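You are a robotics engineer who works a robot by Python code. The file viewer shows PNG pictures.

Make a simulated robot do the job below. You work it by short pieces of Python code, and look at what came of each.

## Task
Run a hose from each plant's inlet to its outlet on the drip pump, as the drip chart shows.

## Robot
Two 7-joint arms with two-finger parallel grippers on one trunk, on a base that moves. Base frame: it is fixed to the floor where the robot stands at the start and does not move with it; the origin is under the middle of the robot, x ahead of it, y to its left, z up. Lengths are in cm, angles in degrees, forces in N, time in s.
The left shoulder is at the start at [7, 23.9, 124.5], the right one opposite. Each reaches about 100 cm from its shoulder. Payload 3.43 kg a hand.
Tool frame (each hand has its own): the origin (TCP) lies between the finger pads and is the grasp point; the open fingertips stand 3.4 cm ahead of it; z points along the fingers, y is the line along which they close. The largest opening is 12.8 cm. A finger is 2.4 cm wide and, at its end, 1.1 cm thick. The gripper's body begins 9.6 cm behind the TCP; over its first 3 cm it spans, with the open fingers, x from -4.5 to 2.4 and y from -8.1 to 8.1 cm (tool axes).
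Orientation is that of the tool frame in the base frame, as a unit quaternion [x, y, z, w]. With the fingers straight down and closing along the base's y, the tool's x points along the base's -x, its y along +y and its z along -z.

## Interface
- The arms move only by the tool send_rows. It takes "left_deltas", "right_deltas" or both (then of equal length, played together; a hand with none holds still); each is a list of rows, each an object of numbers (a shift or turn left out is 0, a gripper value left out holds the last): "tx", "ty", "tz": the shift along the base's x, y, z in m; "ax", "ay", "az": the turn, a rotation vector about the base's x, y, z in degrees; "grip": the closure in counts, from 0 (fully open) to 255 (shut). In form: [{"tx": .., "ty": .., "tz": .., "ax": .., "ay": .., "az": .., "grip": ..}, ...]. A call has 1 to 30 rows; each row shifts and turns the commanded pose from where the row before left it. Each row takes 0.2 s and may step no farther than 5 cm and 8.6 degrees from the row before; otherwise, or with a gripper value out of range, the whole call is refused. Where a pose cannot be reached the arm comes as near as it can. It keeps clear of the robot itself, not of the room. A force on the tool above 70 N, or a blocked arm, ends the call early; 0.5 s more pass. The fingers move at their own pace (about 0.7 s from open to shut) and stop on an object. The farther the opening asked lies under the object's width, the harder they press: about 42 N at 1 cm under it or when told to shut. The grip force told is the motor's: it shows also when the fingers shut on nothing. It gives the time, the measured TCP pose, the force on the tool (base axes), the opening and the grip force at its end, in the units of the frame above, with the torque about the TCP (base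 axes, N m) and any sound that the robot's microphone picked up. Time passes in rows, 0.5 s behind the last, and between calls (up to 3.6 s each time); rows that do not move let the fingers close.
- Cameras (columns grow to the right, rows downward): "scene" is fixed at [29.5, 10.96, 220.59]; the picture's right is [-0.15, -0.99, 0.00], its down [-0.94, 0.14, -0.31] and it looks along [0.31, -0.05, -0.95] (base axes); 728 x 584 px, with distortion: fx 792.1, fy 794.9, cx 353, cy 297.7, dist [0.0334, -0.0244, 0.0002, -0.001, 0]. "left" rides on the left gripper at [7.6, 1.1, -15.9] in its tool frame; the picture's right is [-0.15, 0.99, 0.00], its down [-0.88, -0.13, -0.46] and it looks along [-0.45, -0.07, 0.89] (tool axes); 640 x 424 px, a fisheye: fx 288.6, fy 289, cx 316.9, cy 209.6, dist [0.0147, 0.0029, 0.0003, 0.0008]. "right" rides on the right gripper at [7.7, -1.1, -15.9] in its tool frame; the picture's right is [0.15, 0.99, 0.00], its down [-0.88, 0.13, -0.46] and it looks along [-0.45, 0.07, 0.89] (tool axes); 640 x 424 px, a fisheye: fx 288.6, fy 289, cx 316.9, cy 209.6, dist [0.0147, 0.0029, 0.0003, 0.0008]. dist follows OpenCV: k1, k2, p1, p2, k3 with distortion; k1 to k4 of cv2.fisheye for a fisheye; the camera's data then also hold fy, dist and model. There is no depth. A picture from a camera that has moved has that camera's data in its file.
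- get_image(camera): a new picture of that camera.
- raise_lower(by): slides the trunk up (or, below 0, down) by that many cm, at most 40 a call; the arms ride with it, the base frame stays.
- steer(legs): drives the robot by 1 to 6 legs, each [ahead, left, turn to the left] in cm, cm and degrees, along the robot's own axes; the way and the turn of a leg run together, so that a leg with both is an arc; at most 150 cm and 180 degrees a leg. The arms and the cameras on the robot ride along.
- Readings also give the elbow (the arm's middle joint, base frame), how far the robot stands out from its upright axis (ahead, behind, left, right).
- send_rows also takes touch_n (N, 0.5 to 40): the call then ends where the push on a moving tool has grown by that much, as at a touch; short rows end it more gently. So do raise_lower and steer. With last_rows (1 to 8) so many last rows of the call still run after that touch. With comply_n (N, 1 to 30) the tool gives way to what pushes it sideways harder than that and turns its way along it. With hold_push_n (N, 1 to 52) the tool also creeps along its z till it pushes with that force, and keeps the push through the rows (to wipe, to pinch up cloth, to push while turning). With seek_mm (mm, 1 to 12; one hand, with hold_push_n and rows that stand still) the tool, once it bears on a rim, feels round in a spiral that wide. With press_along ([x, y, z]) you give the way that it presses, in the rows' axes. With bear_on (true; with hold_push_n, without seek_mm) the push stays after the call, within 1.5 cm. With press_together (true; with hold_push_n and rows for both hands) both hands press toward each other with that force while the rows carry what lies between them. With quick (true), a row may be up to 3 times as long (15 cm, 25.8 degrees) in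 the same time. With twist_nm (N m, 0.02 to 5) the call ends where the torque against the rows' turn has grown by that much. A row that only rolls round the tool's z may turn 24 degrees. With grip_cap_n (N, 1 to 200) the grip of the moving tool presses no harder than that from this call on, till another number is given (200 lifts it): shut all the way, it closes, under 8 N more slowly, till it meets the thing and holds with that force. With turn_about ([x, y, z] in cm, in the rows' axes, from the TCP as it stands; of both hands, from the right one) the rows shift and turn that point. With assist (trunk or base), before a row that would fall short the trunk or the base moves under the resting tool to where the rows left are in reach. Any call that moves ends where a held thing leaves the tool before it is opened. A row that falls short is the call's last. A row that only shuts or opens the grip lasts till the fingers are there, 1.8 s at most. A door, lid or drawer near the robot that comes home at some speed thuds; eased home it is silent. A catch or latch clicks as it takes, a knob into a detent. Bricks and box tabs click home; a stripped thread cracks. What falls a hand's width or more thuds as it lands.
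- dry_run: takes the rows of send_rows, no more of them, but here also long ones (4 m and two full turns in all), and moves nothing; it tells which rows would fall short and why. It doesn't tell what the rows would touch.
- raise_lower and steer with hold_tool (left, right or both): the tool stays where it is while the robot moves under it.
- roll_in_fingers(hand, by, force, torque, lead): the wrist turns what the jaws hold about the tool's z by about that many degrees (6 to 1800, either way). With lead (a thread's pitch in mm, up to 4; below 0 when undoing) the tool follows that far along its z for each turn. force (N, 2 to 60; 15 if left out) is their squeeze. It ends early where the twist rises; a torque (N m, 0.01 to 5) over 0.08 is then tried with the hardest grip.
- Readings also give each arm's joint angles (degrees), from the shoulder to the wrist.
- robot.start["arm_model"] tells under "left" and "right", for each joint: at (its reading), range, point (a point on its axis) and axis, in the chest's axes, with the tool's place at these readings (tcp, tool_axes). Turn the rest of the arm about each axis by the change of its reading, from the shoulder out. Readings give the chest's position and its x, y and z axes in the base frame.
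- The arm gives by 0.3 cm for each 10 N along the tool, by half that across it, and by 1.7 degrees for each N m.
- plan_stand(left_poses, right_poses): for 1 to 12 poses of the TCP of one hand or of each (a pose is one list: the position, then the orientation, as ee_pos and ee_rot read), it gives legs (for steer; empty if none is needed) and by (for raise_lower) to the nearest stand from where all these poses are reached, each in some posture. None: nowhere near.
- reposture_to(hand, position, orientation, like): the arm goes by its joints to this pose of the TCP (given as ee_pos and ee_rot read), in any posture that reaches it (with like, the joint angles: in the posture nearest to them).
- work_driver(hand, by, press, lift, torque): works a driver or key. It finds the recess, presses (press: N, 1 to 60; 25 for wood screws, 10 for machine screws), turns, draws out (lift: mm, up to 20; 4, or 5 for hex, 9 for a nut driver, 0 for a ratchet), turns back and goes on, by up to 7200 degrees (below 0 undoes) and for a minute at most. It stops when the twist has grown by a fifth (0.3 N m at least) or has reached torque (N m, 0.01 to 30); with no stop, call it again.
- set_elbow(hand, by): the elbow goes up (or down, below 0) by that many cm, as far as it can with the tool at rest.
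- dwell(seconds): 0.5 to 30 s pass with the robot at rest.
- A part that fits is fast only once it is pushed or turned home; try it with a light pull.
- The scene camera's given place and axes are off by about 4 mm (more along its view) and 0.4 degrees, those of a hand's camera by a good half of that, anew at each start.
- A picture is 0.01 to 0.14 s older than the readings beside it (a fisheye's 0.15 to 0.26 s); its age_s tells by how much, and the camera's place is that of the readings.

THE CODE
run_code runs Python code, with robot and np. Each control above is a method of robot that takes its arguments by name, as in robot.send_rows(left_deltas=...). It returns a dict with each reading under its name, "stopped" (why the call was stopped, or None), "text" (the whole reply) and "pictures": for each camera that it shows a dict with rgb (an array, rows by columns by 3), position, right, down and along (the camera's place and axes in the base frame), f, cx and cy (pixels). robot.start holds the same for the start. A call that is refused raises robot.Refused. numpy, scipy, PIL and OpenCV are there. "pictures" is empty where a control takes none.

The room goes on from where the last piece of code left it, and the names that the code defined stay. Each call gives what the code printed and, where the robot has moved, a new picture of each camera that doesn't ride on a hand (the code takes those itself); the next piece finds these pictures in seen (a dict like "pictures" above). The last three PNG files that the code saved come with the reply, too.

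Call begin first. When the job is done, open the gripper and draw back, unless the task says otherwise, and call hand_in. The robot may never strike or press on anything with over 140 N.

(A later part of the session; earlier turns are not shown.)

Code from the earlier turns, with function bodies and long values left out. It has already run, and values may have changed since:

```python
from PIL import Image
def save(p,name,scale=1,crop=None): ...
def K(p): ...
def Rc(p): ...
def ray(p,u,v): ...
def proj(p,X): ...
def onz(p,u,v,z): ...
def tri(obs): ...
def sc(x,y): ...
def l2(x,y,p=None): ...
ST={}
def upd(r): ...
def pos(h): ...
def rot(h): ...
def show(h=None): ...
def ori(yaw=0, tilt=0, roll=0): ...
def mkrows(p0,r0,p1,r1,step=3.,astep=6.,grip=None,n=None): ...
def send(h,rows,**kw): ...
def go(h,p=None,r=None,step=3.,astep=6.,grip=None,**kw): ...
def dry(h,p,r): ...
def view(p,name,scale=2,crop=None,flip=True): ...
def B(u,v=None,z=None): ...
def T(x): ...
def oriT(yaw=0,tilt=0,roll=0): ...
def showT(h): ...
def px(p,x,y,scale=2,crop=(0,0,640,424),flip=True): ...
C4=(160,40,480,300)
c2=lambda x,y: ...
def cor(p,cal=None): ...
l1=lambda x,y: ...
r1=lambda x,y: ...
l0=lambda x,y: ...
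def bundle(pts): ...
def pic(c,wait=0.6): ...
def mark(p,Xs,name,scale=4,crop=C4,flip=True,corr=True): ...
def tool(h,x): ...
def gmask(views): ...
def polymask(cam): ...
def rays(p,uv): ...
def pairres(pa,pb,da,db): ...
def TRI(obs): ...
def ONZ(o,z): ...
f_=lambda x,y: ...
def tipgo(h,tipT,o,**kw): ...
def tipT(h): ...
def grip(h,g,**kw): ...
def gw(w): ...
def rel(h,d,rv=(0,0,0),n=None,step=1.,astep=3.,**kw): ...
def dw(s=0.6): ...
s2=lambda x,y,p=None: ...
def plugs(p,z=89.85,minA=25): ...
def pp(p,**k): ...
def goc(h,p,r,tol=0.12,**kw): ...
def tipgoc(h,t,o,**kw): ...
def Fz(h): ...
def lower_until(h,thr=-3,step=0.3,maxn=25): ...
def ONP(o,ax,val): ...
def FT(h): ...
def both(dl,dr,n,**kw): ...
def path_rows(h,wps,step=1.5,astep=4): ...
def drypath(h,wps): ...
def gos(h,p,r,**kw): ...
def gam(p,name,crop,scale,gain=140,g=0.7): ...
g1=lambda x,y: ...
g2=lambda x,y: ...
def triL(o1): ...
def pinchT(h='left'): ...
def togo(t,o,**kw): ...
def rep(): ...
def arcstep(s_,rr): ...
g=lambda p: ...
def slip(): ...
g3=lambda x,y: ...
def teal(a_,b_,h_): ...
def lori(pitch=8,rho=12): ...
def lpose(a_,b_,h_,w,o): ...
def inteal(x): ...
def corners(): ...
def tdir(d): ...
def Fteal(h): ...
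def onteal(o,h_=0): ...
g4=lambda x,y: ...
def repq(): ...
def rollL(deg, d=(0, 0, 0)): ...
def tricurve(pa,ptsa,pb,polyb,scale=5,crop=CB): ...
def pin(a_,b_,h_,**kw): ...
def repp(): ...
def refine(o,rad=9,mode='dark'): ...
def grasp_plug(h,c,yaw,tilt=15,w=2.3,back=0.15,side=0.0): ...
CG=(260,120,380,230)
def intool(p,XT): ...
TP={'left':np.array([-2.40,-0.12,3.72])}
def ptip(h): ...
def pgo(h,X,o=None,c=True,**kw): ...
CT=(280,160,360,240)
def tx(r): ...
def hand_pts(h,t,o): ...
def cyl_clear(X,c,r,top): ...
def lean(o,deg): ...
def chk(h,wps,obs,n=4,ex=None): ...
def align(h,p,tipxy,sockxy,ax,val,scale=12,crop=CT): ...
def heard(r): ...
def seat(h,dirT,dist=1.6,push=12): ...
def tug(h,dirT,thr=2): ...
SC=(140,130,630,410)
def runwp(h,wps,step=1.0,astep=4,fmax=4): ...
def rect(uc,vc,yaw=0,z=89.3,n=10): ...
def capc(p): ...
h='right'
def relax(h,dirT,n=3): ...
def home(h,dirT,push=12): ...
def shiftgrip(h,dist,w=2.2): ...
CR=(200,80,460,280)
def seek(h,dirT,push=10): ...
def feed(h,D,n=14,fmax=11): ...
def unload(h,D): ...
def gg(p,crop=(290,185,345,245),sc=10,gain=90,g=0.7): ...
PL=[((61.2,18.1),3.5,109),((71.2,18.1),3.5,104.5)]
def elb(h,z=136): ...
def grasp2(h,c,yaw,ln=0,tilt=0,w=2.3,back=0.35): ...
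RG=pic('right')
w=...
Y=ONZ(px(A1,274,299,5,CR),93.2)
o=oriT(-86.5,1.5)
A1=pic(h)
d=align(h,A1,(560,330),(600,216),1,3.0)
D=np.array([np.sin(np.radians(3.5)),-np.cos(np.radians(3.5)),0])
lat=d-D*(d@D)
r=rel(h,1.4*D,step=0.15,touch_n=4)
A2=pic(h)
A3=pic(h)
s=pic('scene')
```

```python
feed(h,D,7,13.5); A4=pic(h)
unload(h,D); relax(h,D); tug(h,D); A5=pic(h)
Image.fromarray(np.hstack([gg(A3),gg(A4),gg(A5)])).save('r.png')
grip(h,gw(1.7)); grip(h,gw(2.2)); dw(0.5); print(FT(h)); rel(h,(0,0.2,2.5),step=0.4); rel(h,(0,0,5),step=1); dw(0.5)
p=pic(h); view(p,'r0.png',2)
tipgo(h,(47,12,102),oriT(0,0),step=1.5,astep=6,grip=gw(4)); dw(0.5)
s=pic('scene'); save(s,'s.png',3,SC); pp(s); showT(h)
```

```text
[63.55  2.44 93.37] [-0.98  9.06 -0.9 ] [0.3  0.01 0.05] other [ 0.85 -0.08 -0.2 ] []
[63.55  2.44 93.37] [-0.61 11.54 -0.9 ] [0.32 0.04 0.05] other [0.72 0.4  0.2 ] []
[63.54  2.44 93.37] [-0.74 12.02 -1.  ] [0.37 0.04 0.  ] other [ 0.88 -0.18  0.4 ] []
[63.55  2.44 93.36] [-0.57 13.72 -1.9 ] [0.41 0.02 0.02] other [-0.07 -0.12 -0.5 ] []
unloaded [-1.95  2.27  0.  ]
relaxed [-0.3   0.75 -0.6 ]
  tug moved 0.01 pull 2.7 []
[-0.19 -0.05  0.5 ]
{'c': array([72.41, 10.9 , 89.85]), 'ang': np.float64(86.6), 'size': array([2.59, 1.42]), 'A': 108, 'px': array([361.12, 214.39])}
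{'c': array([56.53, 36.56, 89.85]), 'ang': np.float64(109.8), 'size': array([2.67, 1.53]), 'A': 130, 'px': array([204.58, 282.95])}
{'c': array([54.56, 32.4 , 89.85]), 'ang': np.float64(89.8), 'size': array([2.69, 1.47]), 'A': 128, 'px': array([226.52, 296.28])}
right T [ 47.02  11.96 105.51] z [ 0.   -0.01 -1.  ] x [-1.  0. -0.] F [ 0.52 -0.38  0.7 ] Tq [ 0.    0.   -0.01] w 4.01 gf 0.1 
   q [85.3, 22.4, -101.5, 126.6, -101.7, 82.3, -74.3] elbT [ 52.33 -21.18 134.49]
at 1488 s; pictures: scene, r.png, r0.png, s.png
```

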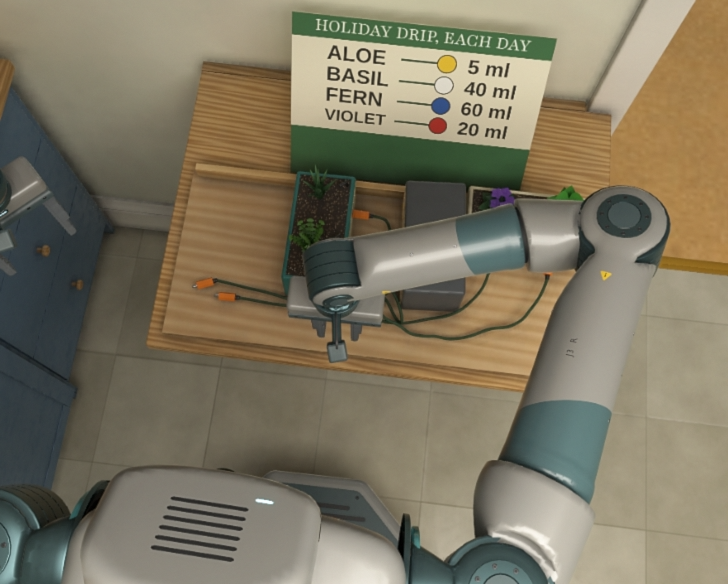

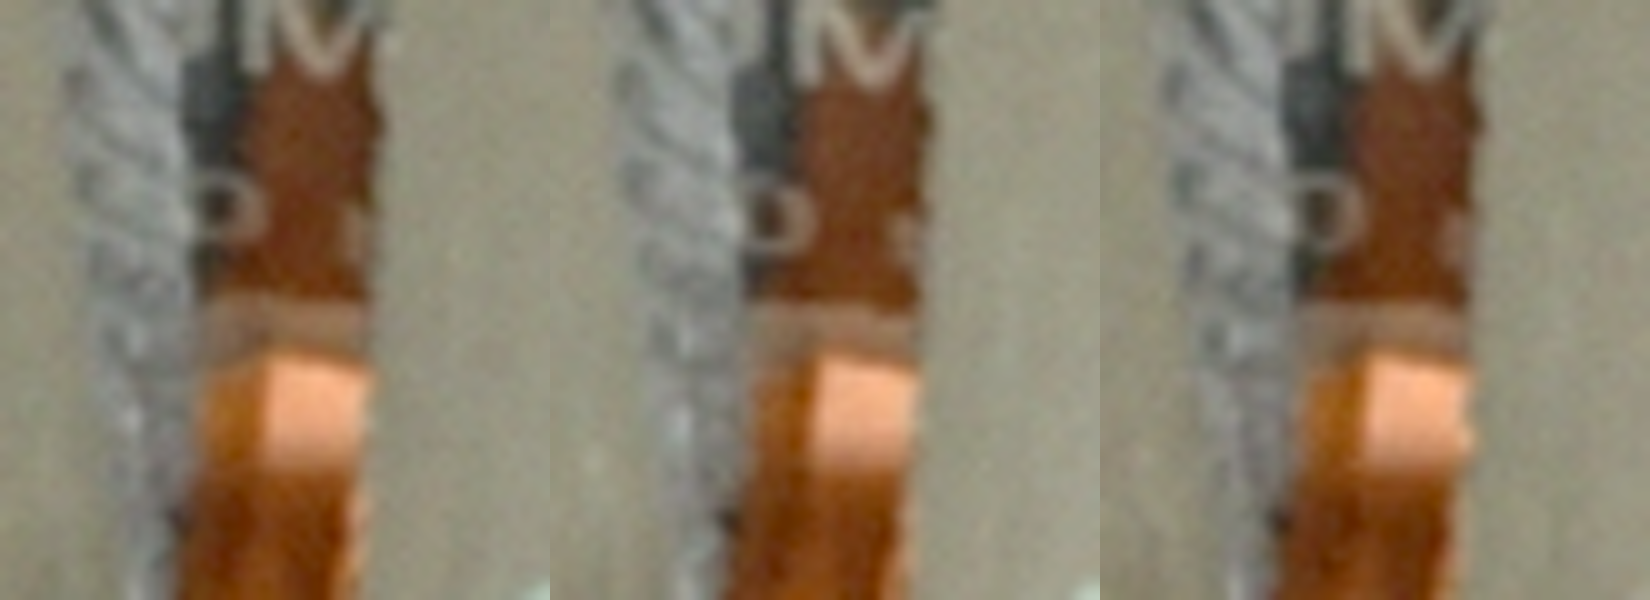

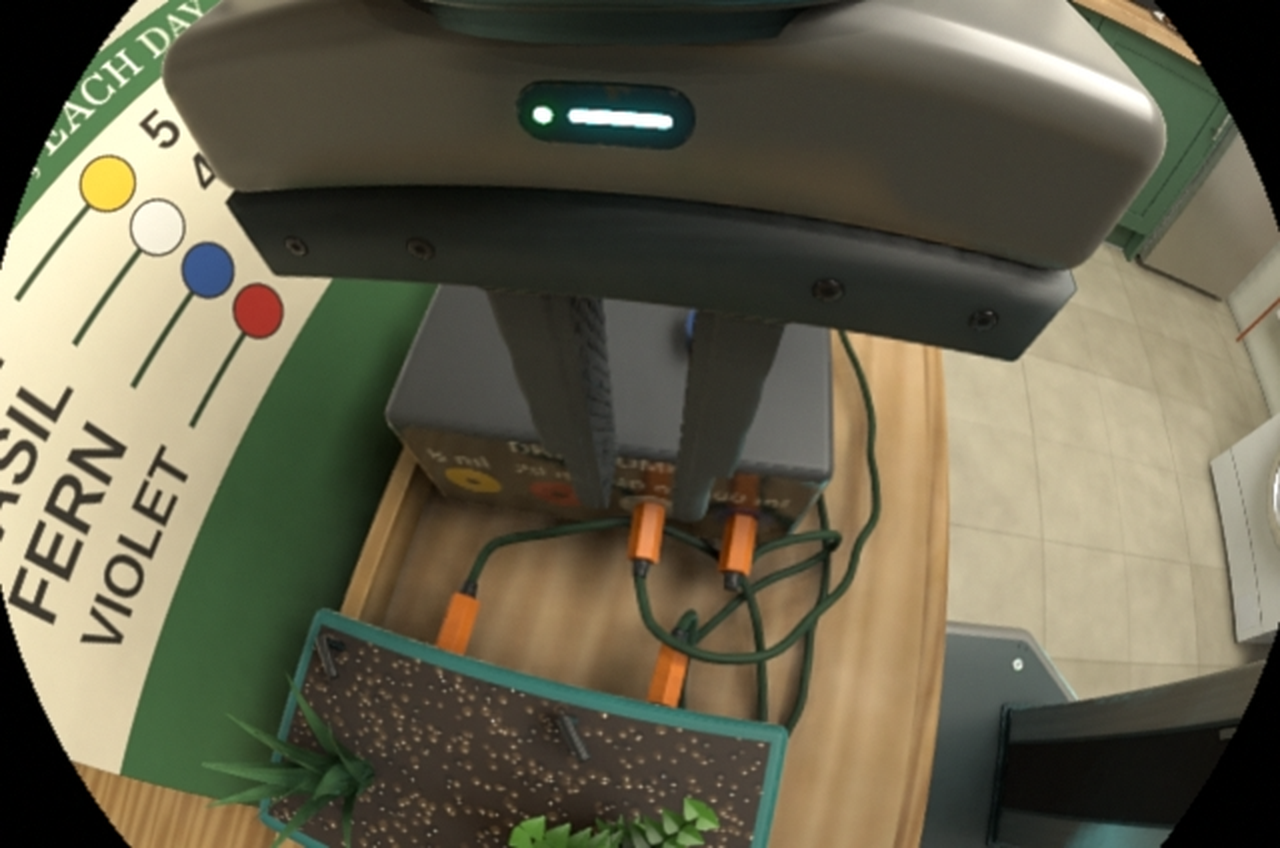

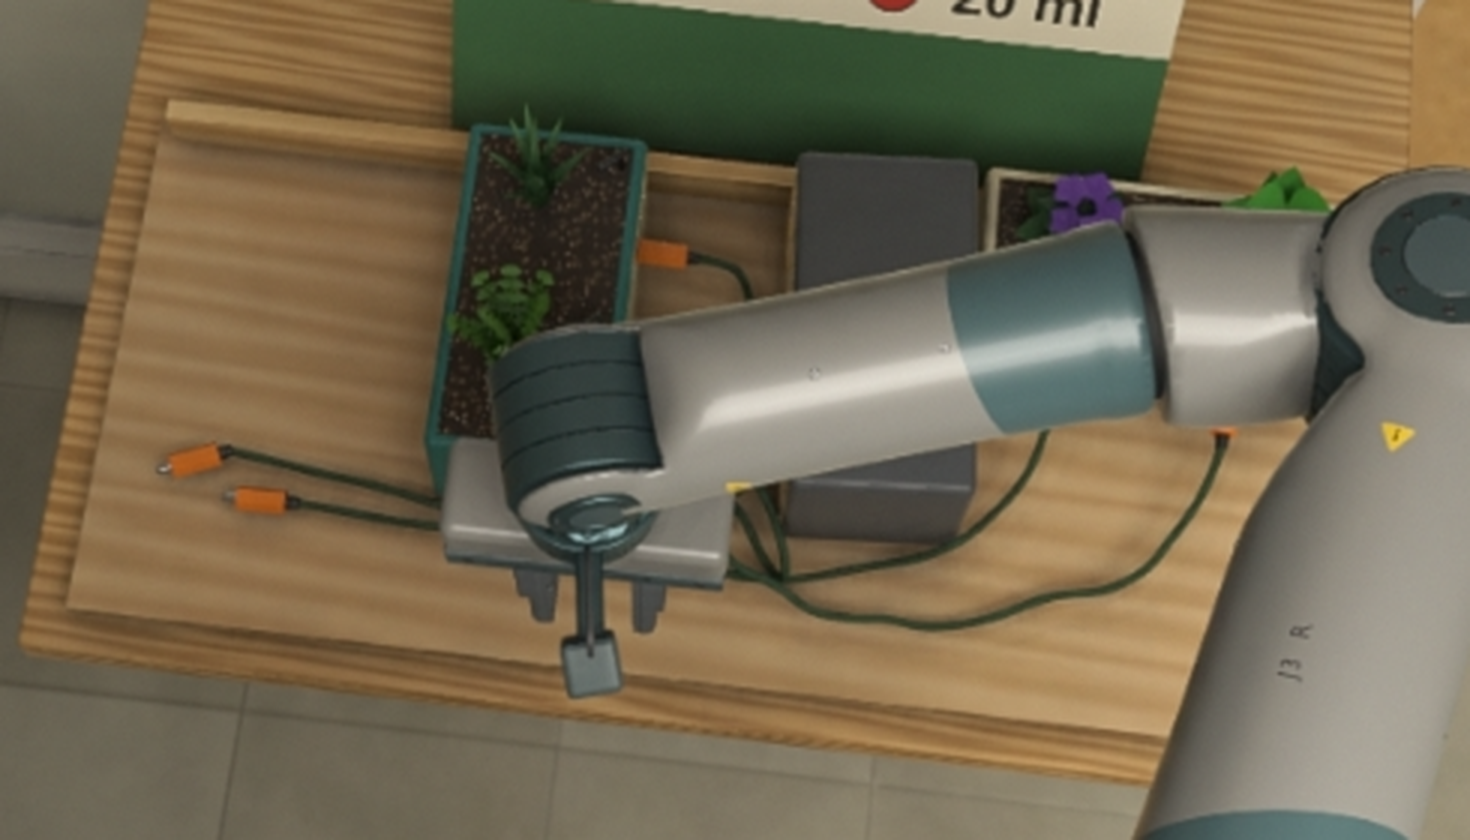

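```python
o3=oriT(84,0)
w=[((49,24,101),oriT(50,0)),((54.5,31.5,95),o3)]
t=drypath(h,w+[((54.5,32,89.3),o3)]); print(t); chk(h,w+[((54.5,32,89.3),o3)],PL,2)
if 'short' not in t:
    send(h,path_rows(h,w[:1],1.5,6)); dw(0.5); elb(h,138); send(h,path_rows(h,w[1:],1.5,6)); dw(0.5); showT(h)
p=pic(h); view(p,'r.png',4,C4); pp(p)
```

```text
every row is in reach
[ 48.01  17.97 101.56] [np.float64(6.9), np.float64(16.6)] tip [ 50.05  19.03 101.92] 
[ 49.  24. 101.] [np.float64(5.2), np.float64(14.0)] tip [ 50.39  25.82 101.37] 
[51.75 27.75 98.  ] [np.float64(2.6), np.float64(12.0)] tip [52.55 29.9  98.37] 
[54.5 31.5 95. ] [np.float64(5.5), np.float64(10.6)] tip [54.64 33.79 95.37] 
[54.5  31.75 92.15] [np.float64(3.3), np.float64(10.2)] tip [54.64 34.04 92.52] 
[54.5 32.  89.3] [np.float64(2.6), np.float64(10.4)] tip [54.64 34.29 89.67] 
right T [54.36 31.5  98.26] z [-0.01 -0.   -1.  ] x [-0.1  -0.99  0.  ] F [ 0.71 -0.33 -0.2 ] Tq [ 0.02  0.01 -0.05] w 4.01 gf 0.1 
   q [81.5, -4.5, -105.6, 88.2, -98.1, 74.8, -169.2] elbT [ 53.32  -1.38 131.47] 
{'c': array([54.32, 32.49, 89.85]), 'ang': np.float64(88.7), 'size': array([2.81, 1.29]), 'A': 427, 'px': array([314.16, 169.39])}
{'c': array([56.19, 36.76, 89.85]), 'ang': np.float64(100.8), 'size': array([2.79, 1.28]), 'A': 340, 'px': array([292.83, 210.7 ])}
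at 1495 s; pictures: scene, r.png
```

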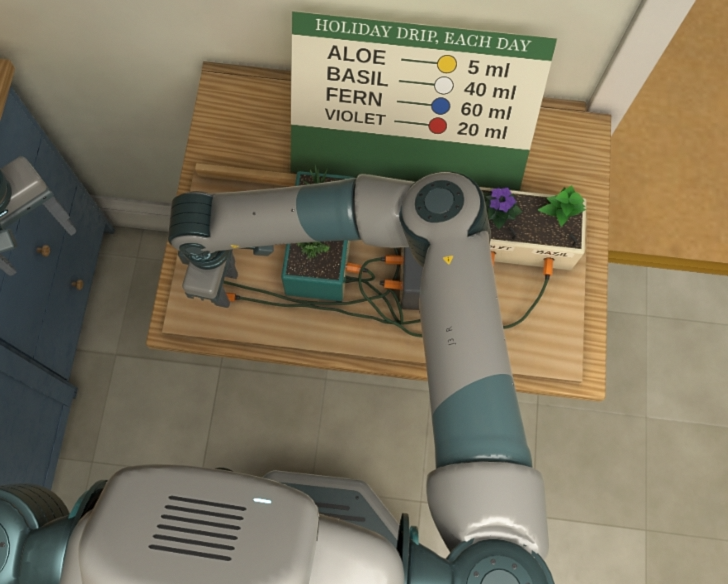

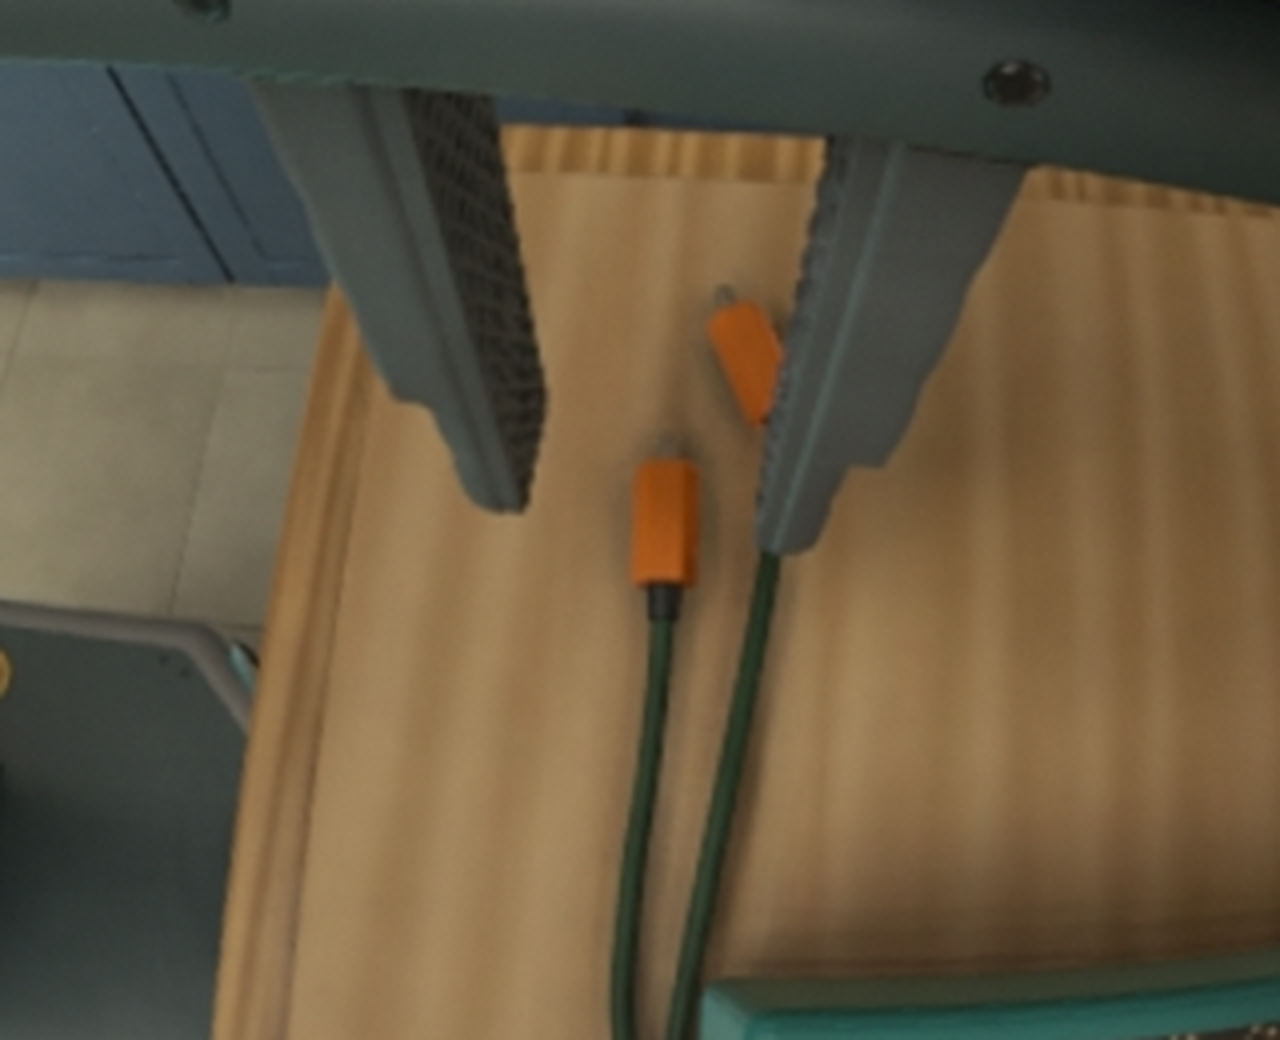

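```python
ok=grasp2(h,(54.3,32.45),84,w=2.05,back=0.35); print(ok); showT(h)
RG=pic('right'); view(RG,'r.png',10,CG)
```

```text
stopped: stopped in row 4 (right hand): the force on the tool changed by as much as was asked; the commanded pose now lies on the row's line, as far along as the tool got
at [54.25 31.99 90.15] want [54.26 32.1 ] 89.3
TOO HIGH
False
right T [54.23 32.   93.55] z [ 0.01 -0.   -1.  ] x [-0.11 -0.99  0.  ] F [ 0.95 -0.06  0.8 ] Tq [-0.01  0.02 -0.01] w 2.0 gf 0.0 
   q [77.7, -6.0, -108.6, 84.4, -101.7, 72.0, -169.2] elbT [ 52.82  -0.22 128.48]
at 1501 s; pictures: scene, r.png
```

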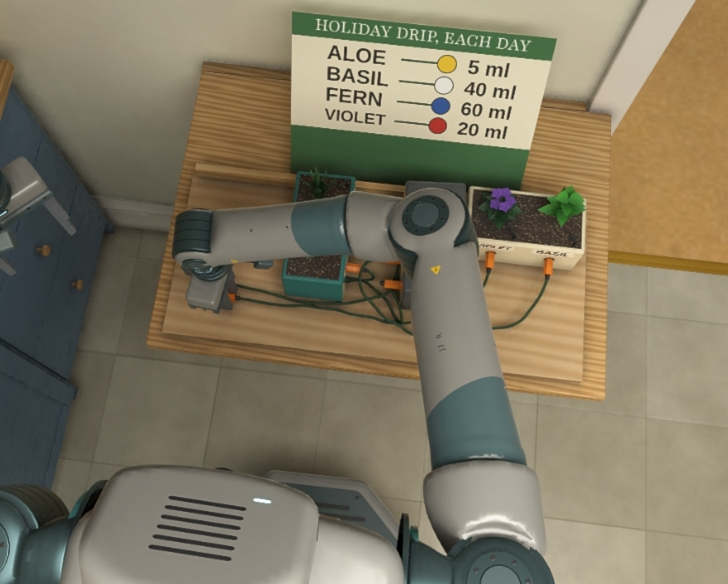

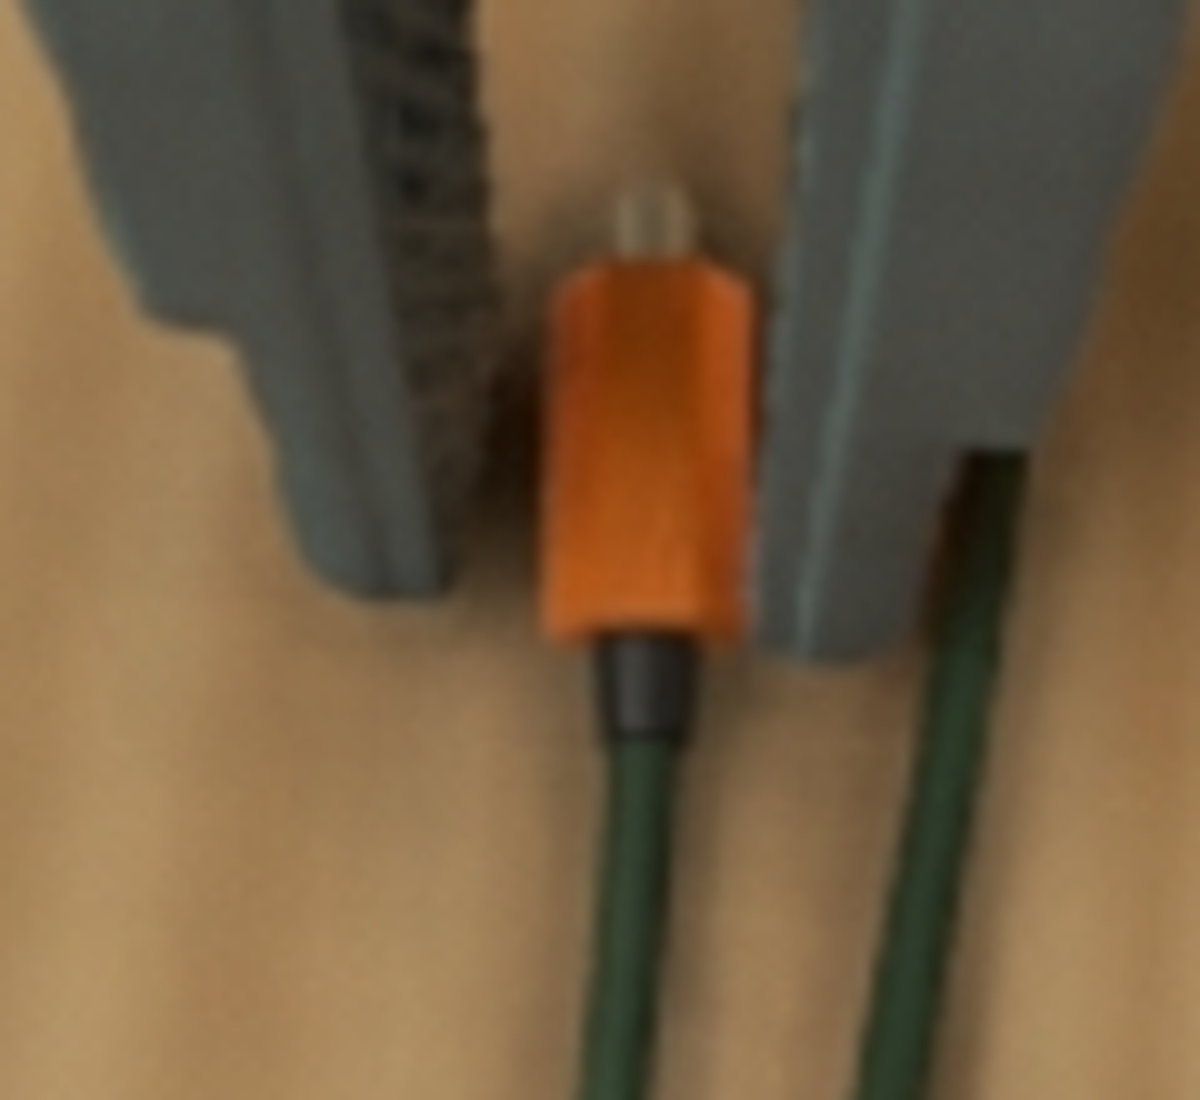

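```python
rel(h,(0.2,0,0.15),n=2); grip(h,gw(1.7)); dw(0.5)
rel(h,(0,0,89.35-tipT(h)[2]),step=0.25,touch_n=3); dw(0.5); print(tipT(h),FT(h))
if tipT(h)[2]<89.65: grip(h,255); dw(0.5); print(ST[h+'_width'],FT(h))
RG=pic('right'); view(RG,'r.png',10,CG)
```

```text
stopped: stopped in row 5 (right hand): the force on the tool changed by as much as was asked; the commanded pose now lies on the row's line, as far along as the tool got
[54.44 32.13 89.89] [0.98 0.57 1.  ]
at 1505 s; pictures: scene, r.png
```

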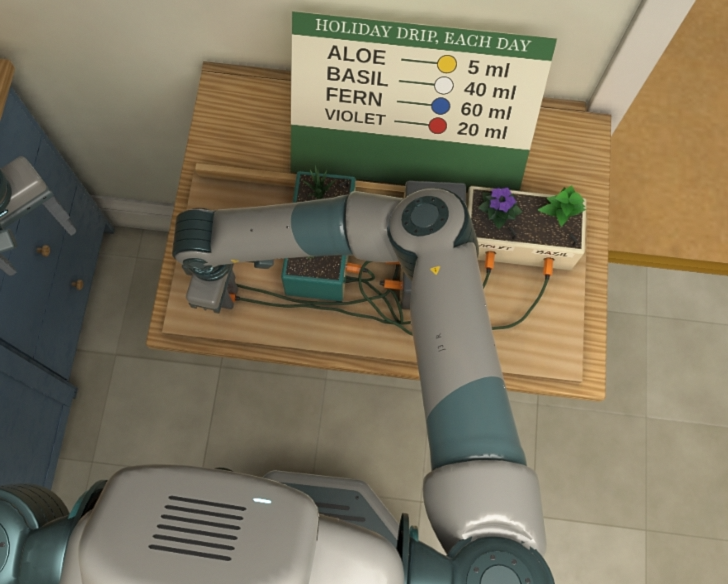

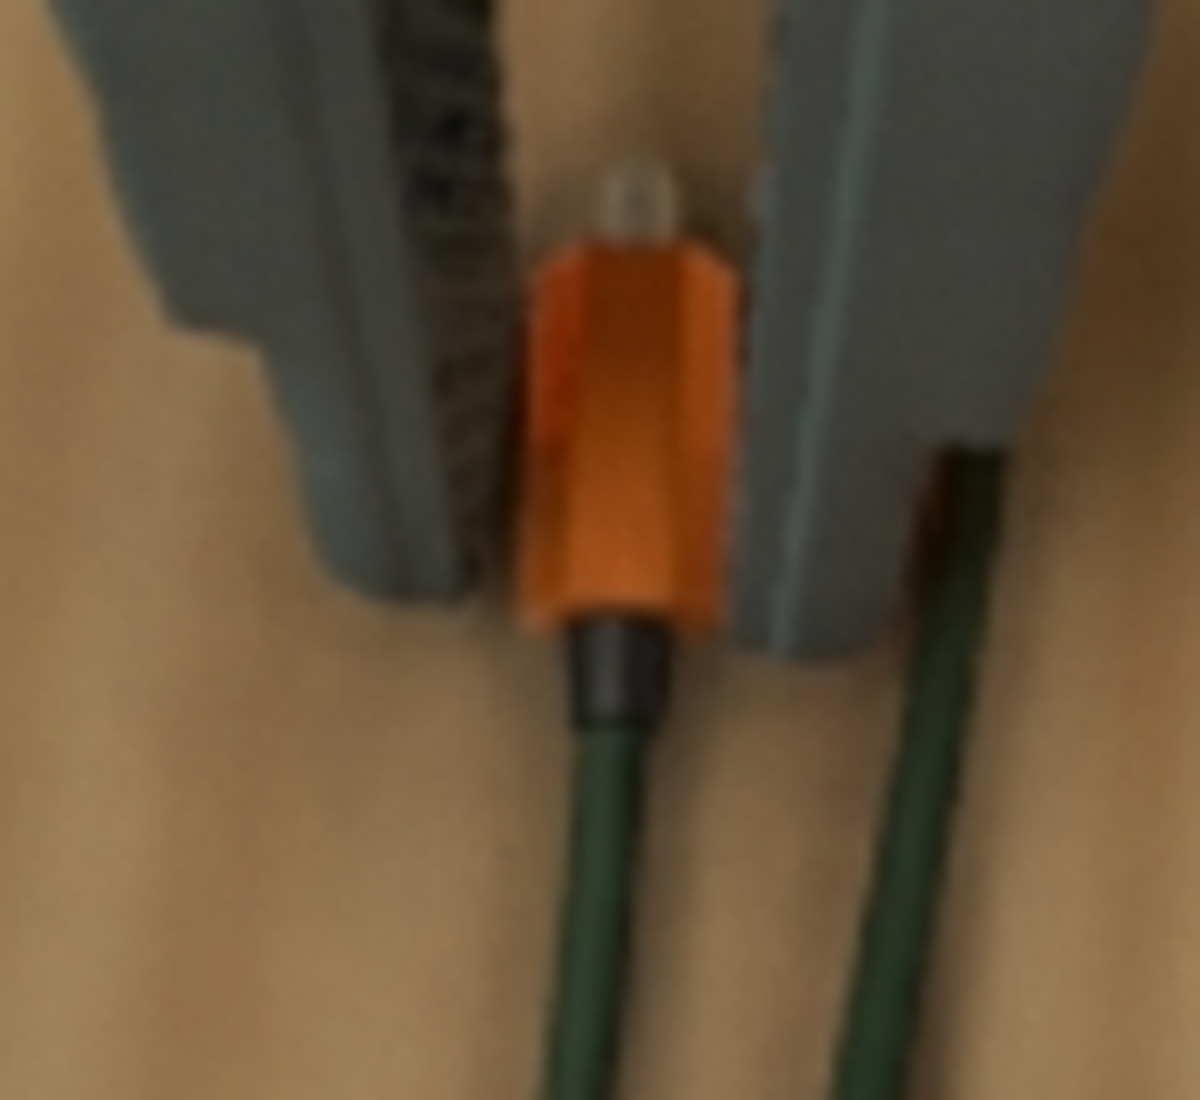

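```python
h='right'
import inspect
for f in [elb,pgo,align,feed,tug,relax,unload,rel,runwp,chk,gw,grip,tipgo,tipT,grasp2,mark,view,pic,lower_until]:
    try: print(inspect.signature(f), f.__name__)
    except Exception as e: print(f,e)
showT(h) if 'showT' in globals() else None
RG=pic(h); view(RG,'r.png',3,CR)
S=pic('scene'); view(S,'s.png',3,SC)
```

```text
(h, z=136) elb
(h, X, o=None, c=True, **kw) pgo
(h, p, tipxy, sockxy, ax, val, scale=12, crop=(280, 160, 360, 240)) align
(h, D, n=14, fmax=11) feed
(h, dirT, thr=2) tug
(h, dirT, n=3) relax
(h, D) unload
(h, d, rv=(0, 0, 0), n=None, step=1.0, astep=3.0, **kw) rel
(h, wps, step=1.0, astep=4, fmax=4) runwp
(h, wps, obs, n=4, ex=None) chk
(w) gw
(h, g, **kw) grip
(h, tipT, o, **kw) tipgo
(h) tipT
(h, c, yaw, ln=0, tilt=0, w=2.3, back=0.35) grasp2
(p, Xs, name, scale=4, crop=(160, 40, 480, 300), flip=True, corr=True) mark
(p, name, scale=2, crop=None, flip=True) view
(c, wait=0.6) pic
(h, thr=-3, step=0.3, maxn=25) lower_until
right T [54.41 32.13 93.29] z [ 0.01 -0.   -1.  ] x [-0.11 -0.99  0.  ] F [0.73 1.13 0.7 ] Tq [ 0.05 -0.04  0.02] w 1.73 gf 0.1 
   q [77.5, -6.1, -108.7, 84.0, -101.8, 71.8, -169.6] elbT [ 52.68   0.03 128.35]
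at 1506 s; pictures: scene, r.png, s.png
```

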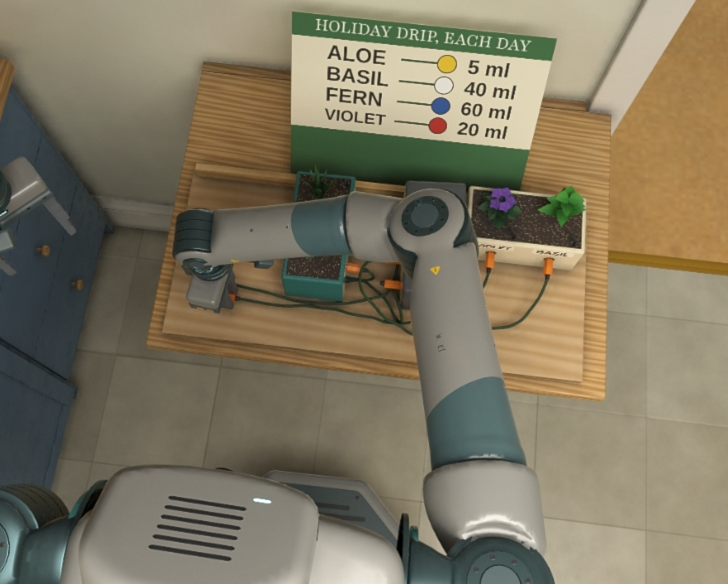

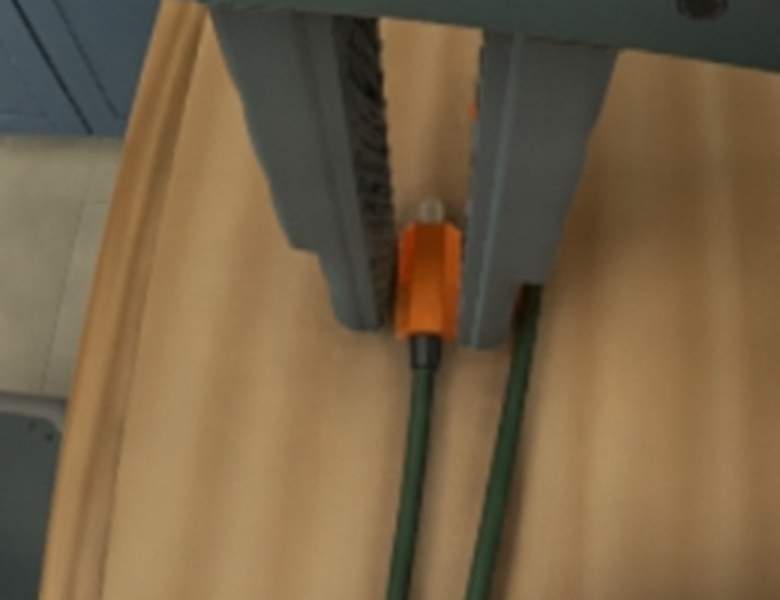

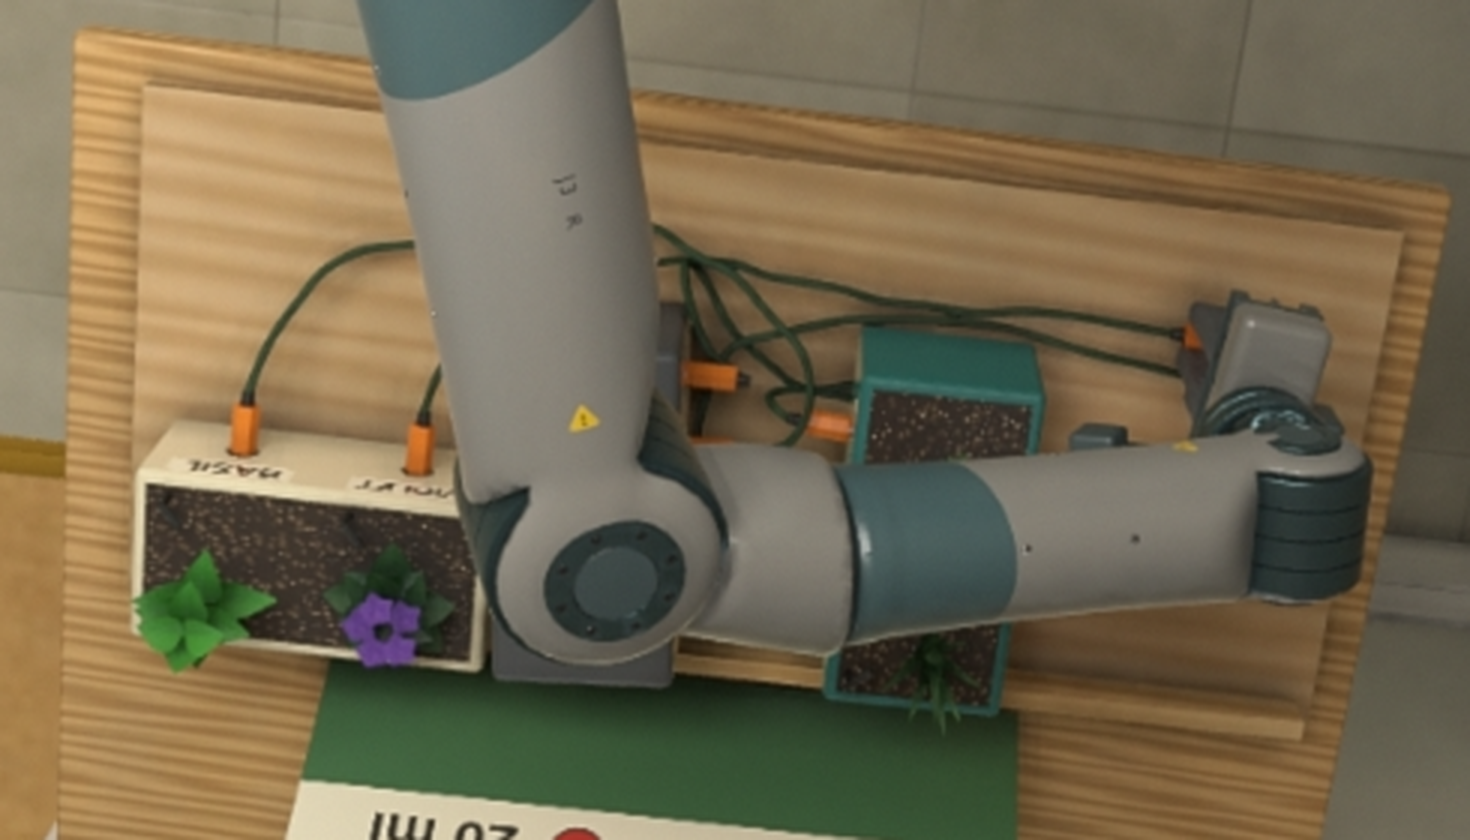

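```python
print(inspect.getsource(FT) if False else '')
for i in range(4):
    rel(h,[0,0,-0.12])
    dw(0.5) 
    print(np.round(tipT(h),2), FT(h))
    if abs(FT(h)[2])>4: break
RG=pic(h); view(RG,'r.png',6,(240,100,420,260))
```

```text
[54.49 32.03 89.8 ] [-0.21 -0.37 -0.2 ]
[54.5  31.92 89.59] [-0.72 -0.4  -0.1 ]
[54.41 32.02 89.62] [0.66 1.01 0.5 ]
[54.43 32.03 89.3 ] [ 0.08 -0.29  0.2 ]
at 1510 s; pictures: scene, r.png
```

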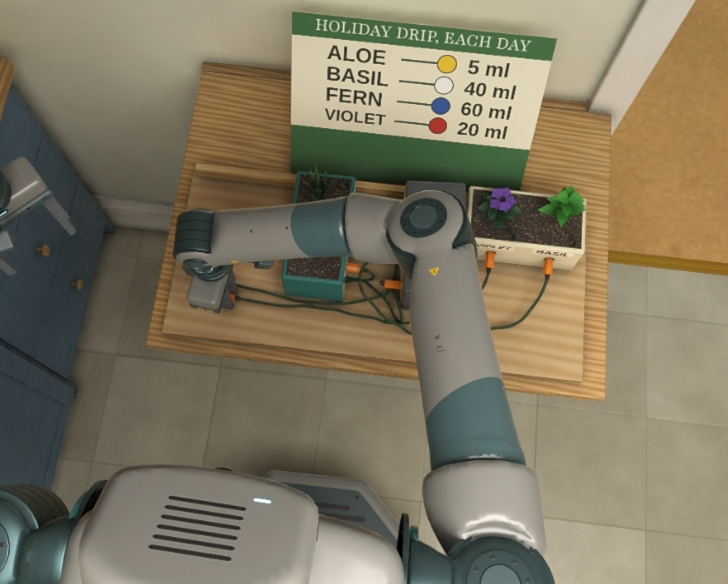

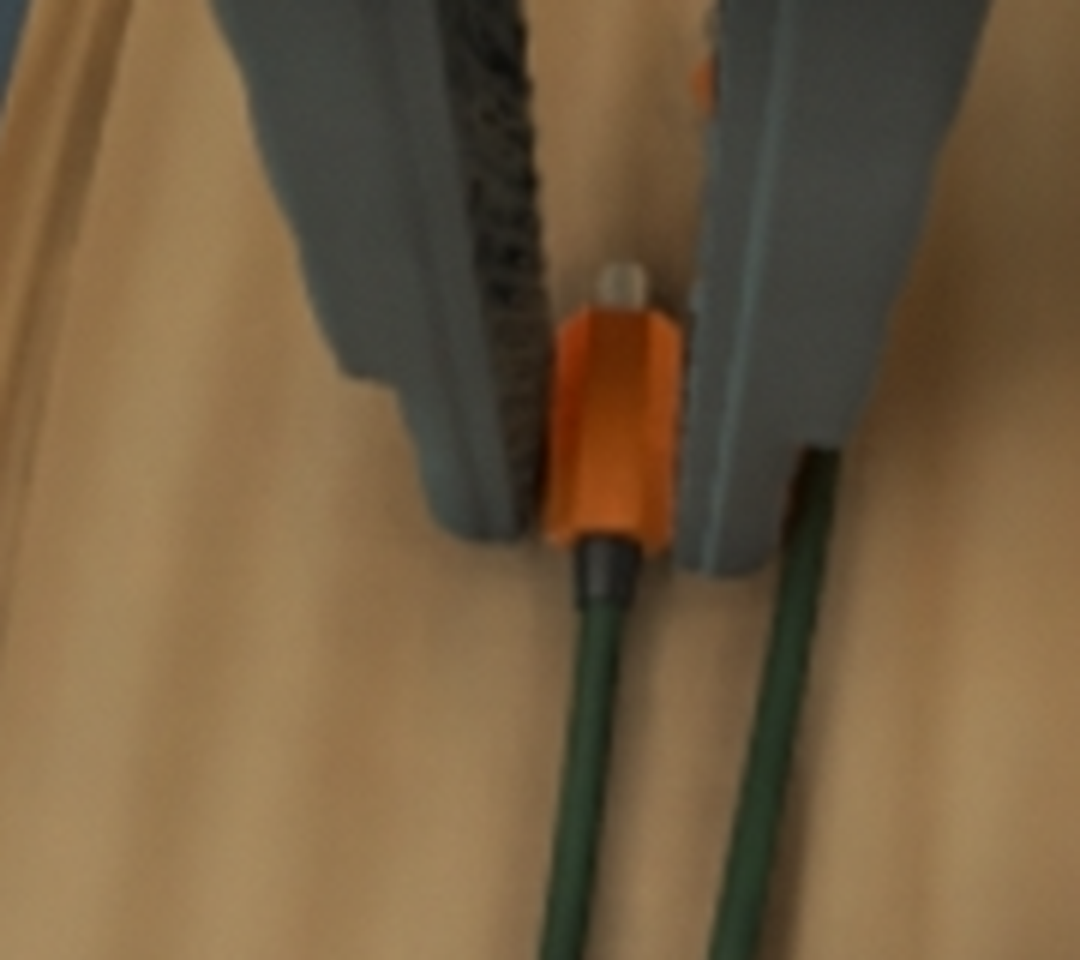

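```python
grip(h,255); showT(h)
RG=pic(h); view(RG,'r.png',10,CG)
```

```text
right T [54.36 32.03 92.69] z [ 0.   -0.01 -1.  ] x [-0.11 -0.99  0.01] F [0.14 0.24 1.7 ] Tq [-0.04  0.03 -0.01] w 1.35 gf 42.0 
   q [77.0, -6.2, -109.0, 83.2, -101.8, 71.6, -170.0] elbT [ 52.69  -0.19 128.09]
at 1512 s; pictures: scene, r.png
```

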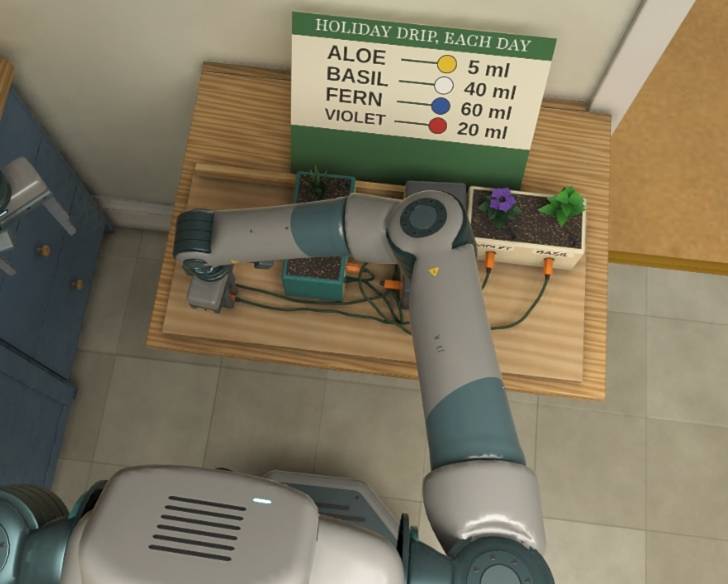

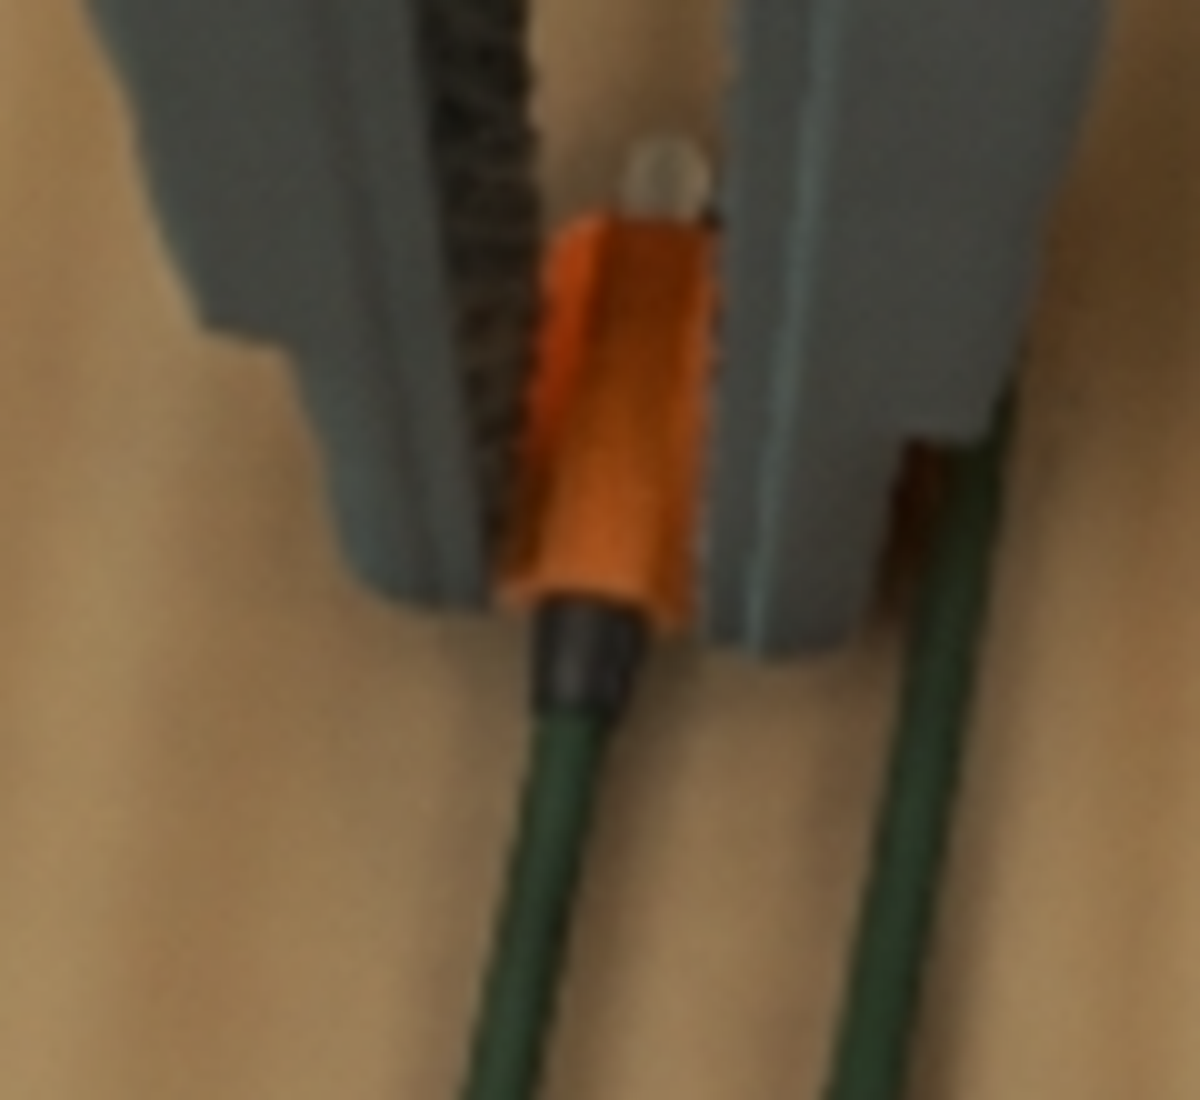

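```python
TP[h]=intool(RG,ONZ(px(RG,668,172,10,CG),89.85)); print(TP[h])
for nm in ['w','wps','W','WP']:
    if nm in globals(): print(nm, globals()[nm])
print(PL)
import dis
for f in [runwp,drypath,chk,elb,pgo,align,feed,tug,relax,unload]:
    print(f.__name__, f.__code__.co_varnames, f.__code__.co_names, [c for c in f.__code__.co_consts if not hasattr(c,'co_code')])
```

```text
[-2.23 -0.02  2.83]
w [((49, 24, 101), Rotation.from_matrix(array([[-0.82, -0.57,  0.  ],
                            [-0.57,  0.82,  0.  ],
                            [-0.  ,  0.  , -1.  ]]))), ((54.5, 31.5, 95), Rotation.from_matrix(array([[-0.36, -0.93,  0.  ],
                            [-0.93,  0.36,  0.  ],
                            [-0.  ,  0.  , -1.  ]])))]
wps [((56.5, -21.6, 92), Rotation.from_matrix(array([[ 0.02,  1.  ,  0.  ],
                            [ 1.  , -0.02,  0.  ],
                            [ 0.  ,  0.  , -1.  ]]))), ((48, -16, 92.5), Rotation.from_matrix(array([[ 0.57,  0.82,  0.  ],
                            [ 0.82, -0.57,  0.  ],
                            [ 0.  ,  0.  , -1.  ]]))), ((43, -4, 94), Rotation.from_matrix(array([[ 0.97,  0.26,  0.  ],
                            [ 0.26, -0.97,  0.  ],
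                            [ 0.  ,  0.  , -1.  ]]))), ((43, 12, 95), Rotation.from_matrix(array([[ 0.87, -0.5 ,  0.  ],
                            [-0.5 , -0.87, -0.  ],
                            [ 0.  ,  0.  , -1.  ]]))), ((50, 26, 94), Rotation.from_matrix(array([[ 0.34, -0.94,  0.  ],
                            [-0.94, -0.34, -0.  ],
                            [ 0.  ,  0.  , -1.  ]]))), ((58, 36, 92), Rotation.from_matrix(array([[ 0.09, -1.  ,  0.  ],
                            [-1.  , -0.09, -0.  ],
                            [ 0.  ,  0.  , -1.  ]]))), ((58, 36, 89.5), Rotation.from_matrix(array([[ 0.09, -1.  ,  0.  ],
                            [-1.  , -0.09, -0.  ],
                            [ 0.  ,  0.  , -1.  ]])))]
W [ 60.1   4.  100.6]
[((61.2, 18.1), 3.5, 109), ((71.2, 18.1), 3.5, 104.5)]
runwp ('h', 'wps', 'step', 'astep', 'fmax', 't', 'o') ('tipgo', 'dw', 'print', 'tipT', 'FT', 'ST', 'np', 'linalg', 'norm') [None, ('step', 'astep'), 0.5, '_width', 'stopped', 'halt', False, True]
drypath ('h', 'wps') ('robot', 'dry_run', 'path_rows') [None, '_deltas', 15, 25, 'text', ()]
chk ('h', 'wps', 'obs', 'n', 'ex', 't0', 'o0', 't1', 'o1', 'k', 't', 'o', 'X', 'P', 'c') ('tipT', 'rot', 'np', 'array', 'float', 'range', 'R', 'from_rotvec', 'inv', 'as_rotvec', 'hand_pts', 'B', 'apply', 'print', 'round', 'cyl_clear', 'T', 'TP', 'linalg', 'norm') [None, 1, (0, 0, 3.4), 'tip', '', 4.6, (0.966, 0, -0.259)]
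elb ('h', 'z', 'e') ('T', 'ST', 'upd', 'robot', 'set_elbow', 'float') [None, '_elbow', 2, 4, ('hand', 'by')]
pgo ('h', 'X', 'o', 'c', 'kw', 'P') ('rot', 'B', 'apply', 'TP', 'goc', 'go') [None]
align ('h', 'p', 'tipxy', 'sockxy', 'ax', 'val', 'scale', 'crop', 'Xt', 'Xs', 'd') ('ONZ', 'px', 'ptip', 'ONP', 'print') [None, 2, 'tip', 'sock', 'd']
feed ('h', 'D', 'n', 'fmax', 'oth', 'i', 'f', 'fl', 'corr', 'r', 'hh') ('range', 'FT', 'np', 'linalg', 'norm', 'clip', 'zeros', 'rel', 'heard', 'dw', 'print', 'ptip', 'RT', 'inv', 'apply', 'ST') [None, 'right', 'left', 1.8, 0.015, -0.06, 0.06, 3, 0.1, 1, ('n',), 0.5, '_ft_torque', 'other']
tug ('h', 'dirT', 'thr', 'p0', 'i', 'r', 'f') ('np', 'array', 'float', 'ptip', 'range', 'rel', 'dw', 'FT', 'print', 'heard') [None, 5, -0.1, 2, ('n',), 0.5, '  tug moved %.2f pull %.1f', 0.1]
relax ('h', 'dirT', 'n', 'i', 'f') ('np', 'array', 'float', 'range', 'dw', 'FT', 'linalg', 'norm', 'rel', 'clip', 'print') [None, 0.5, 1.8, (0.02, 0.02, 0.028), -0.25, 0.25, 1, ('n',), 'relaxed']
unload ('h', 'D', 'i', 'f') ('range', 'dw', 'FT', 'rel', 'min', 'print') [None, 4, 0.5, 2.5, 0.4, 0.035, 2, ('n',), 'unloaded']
at 1512 s; pictures: none, as the robot has not moved
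```

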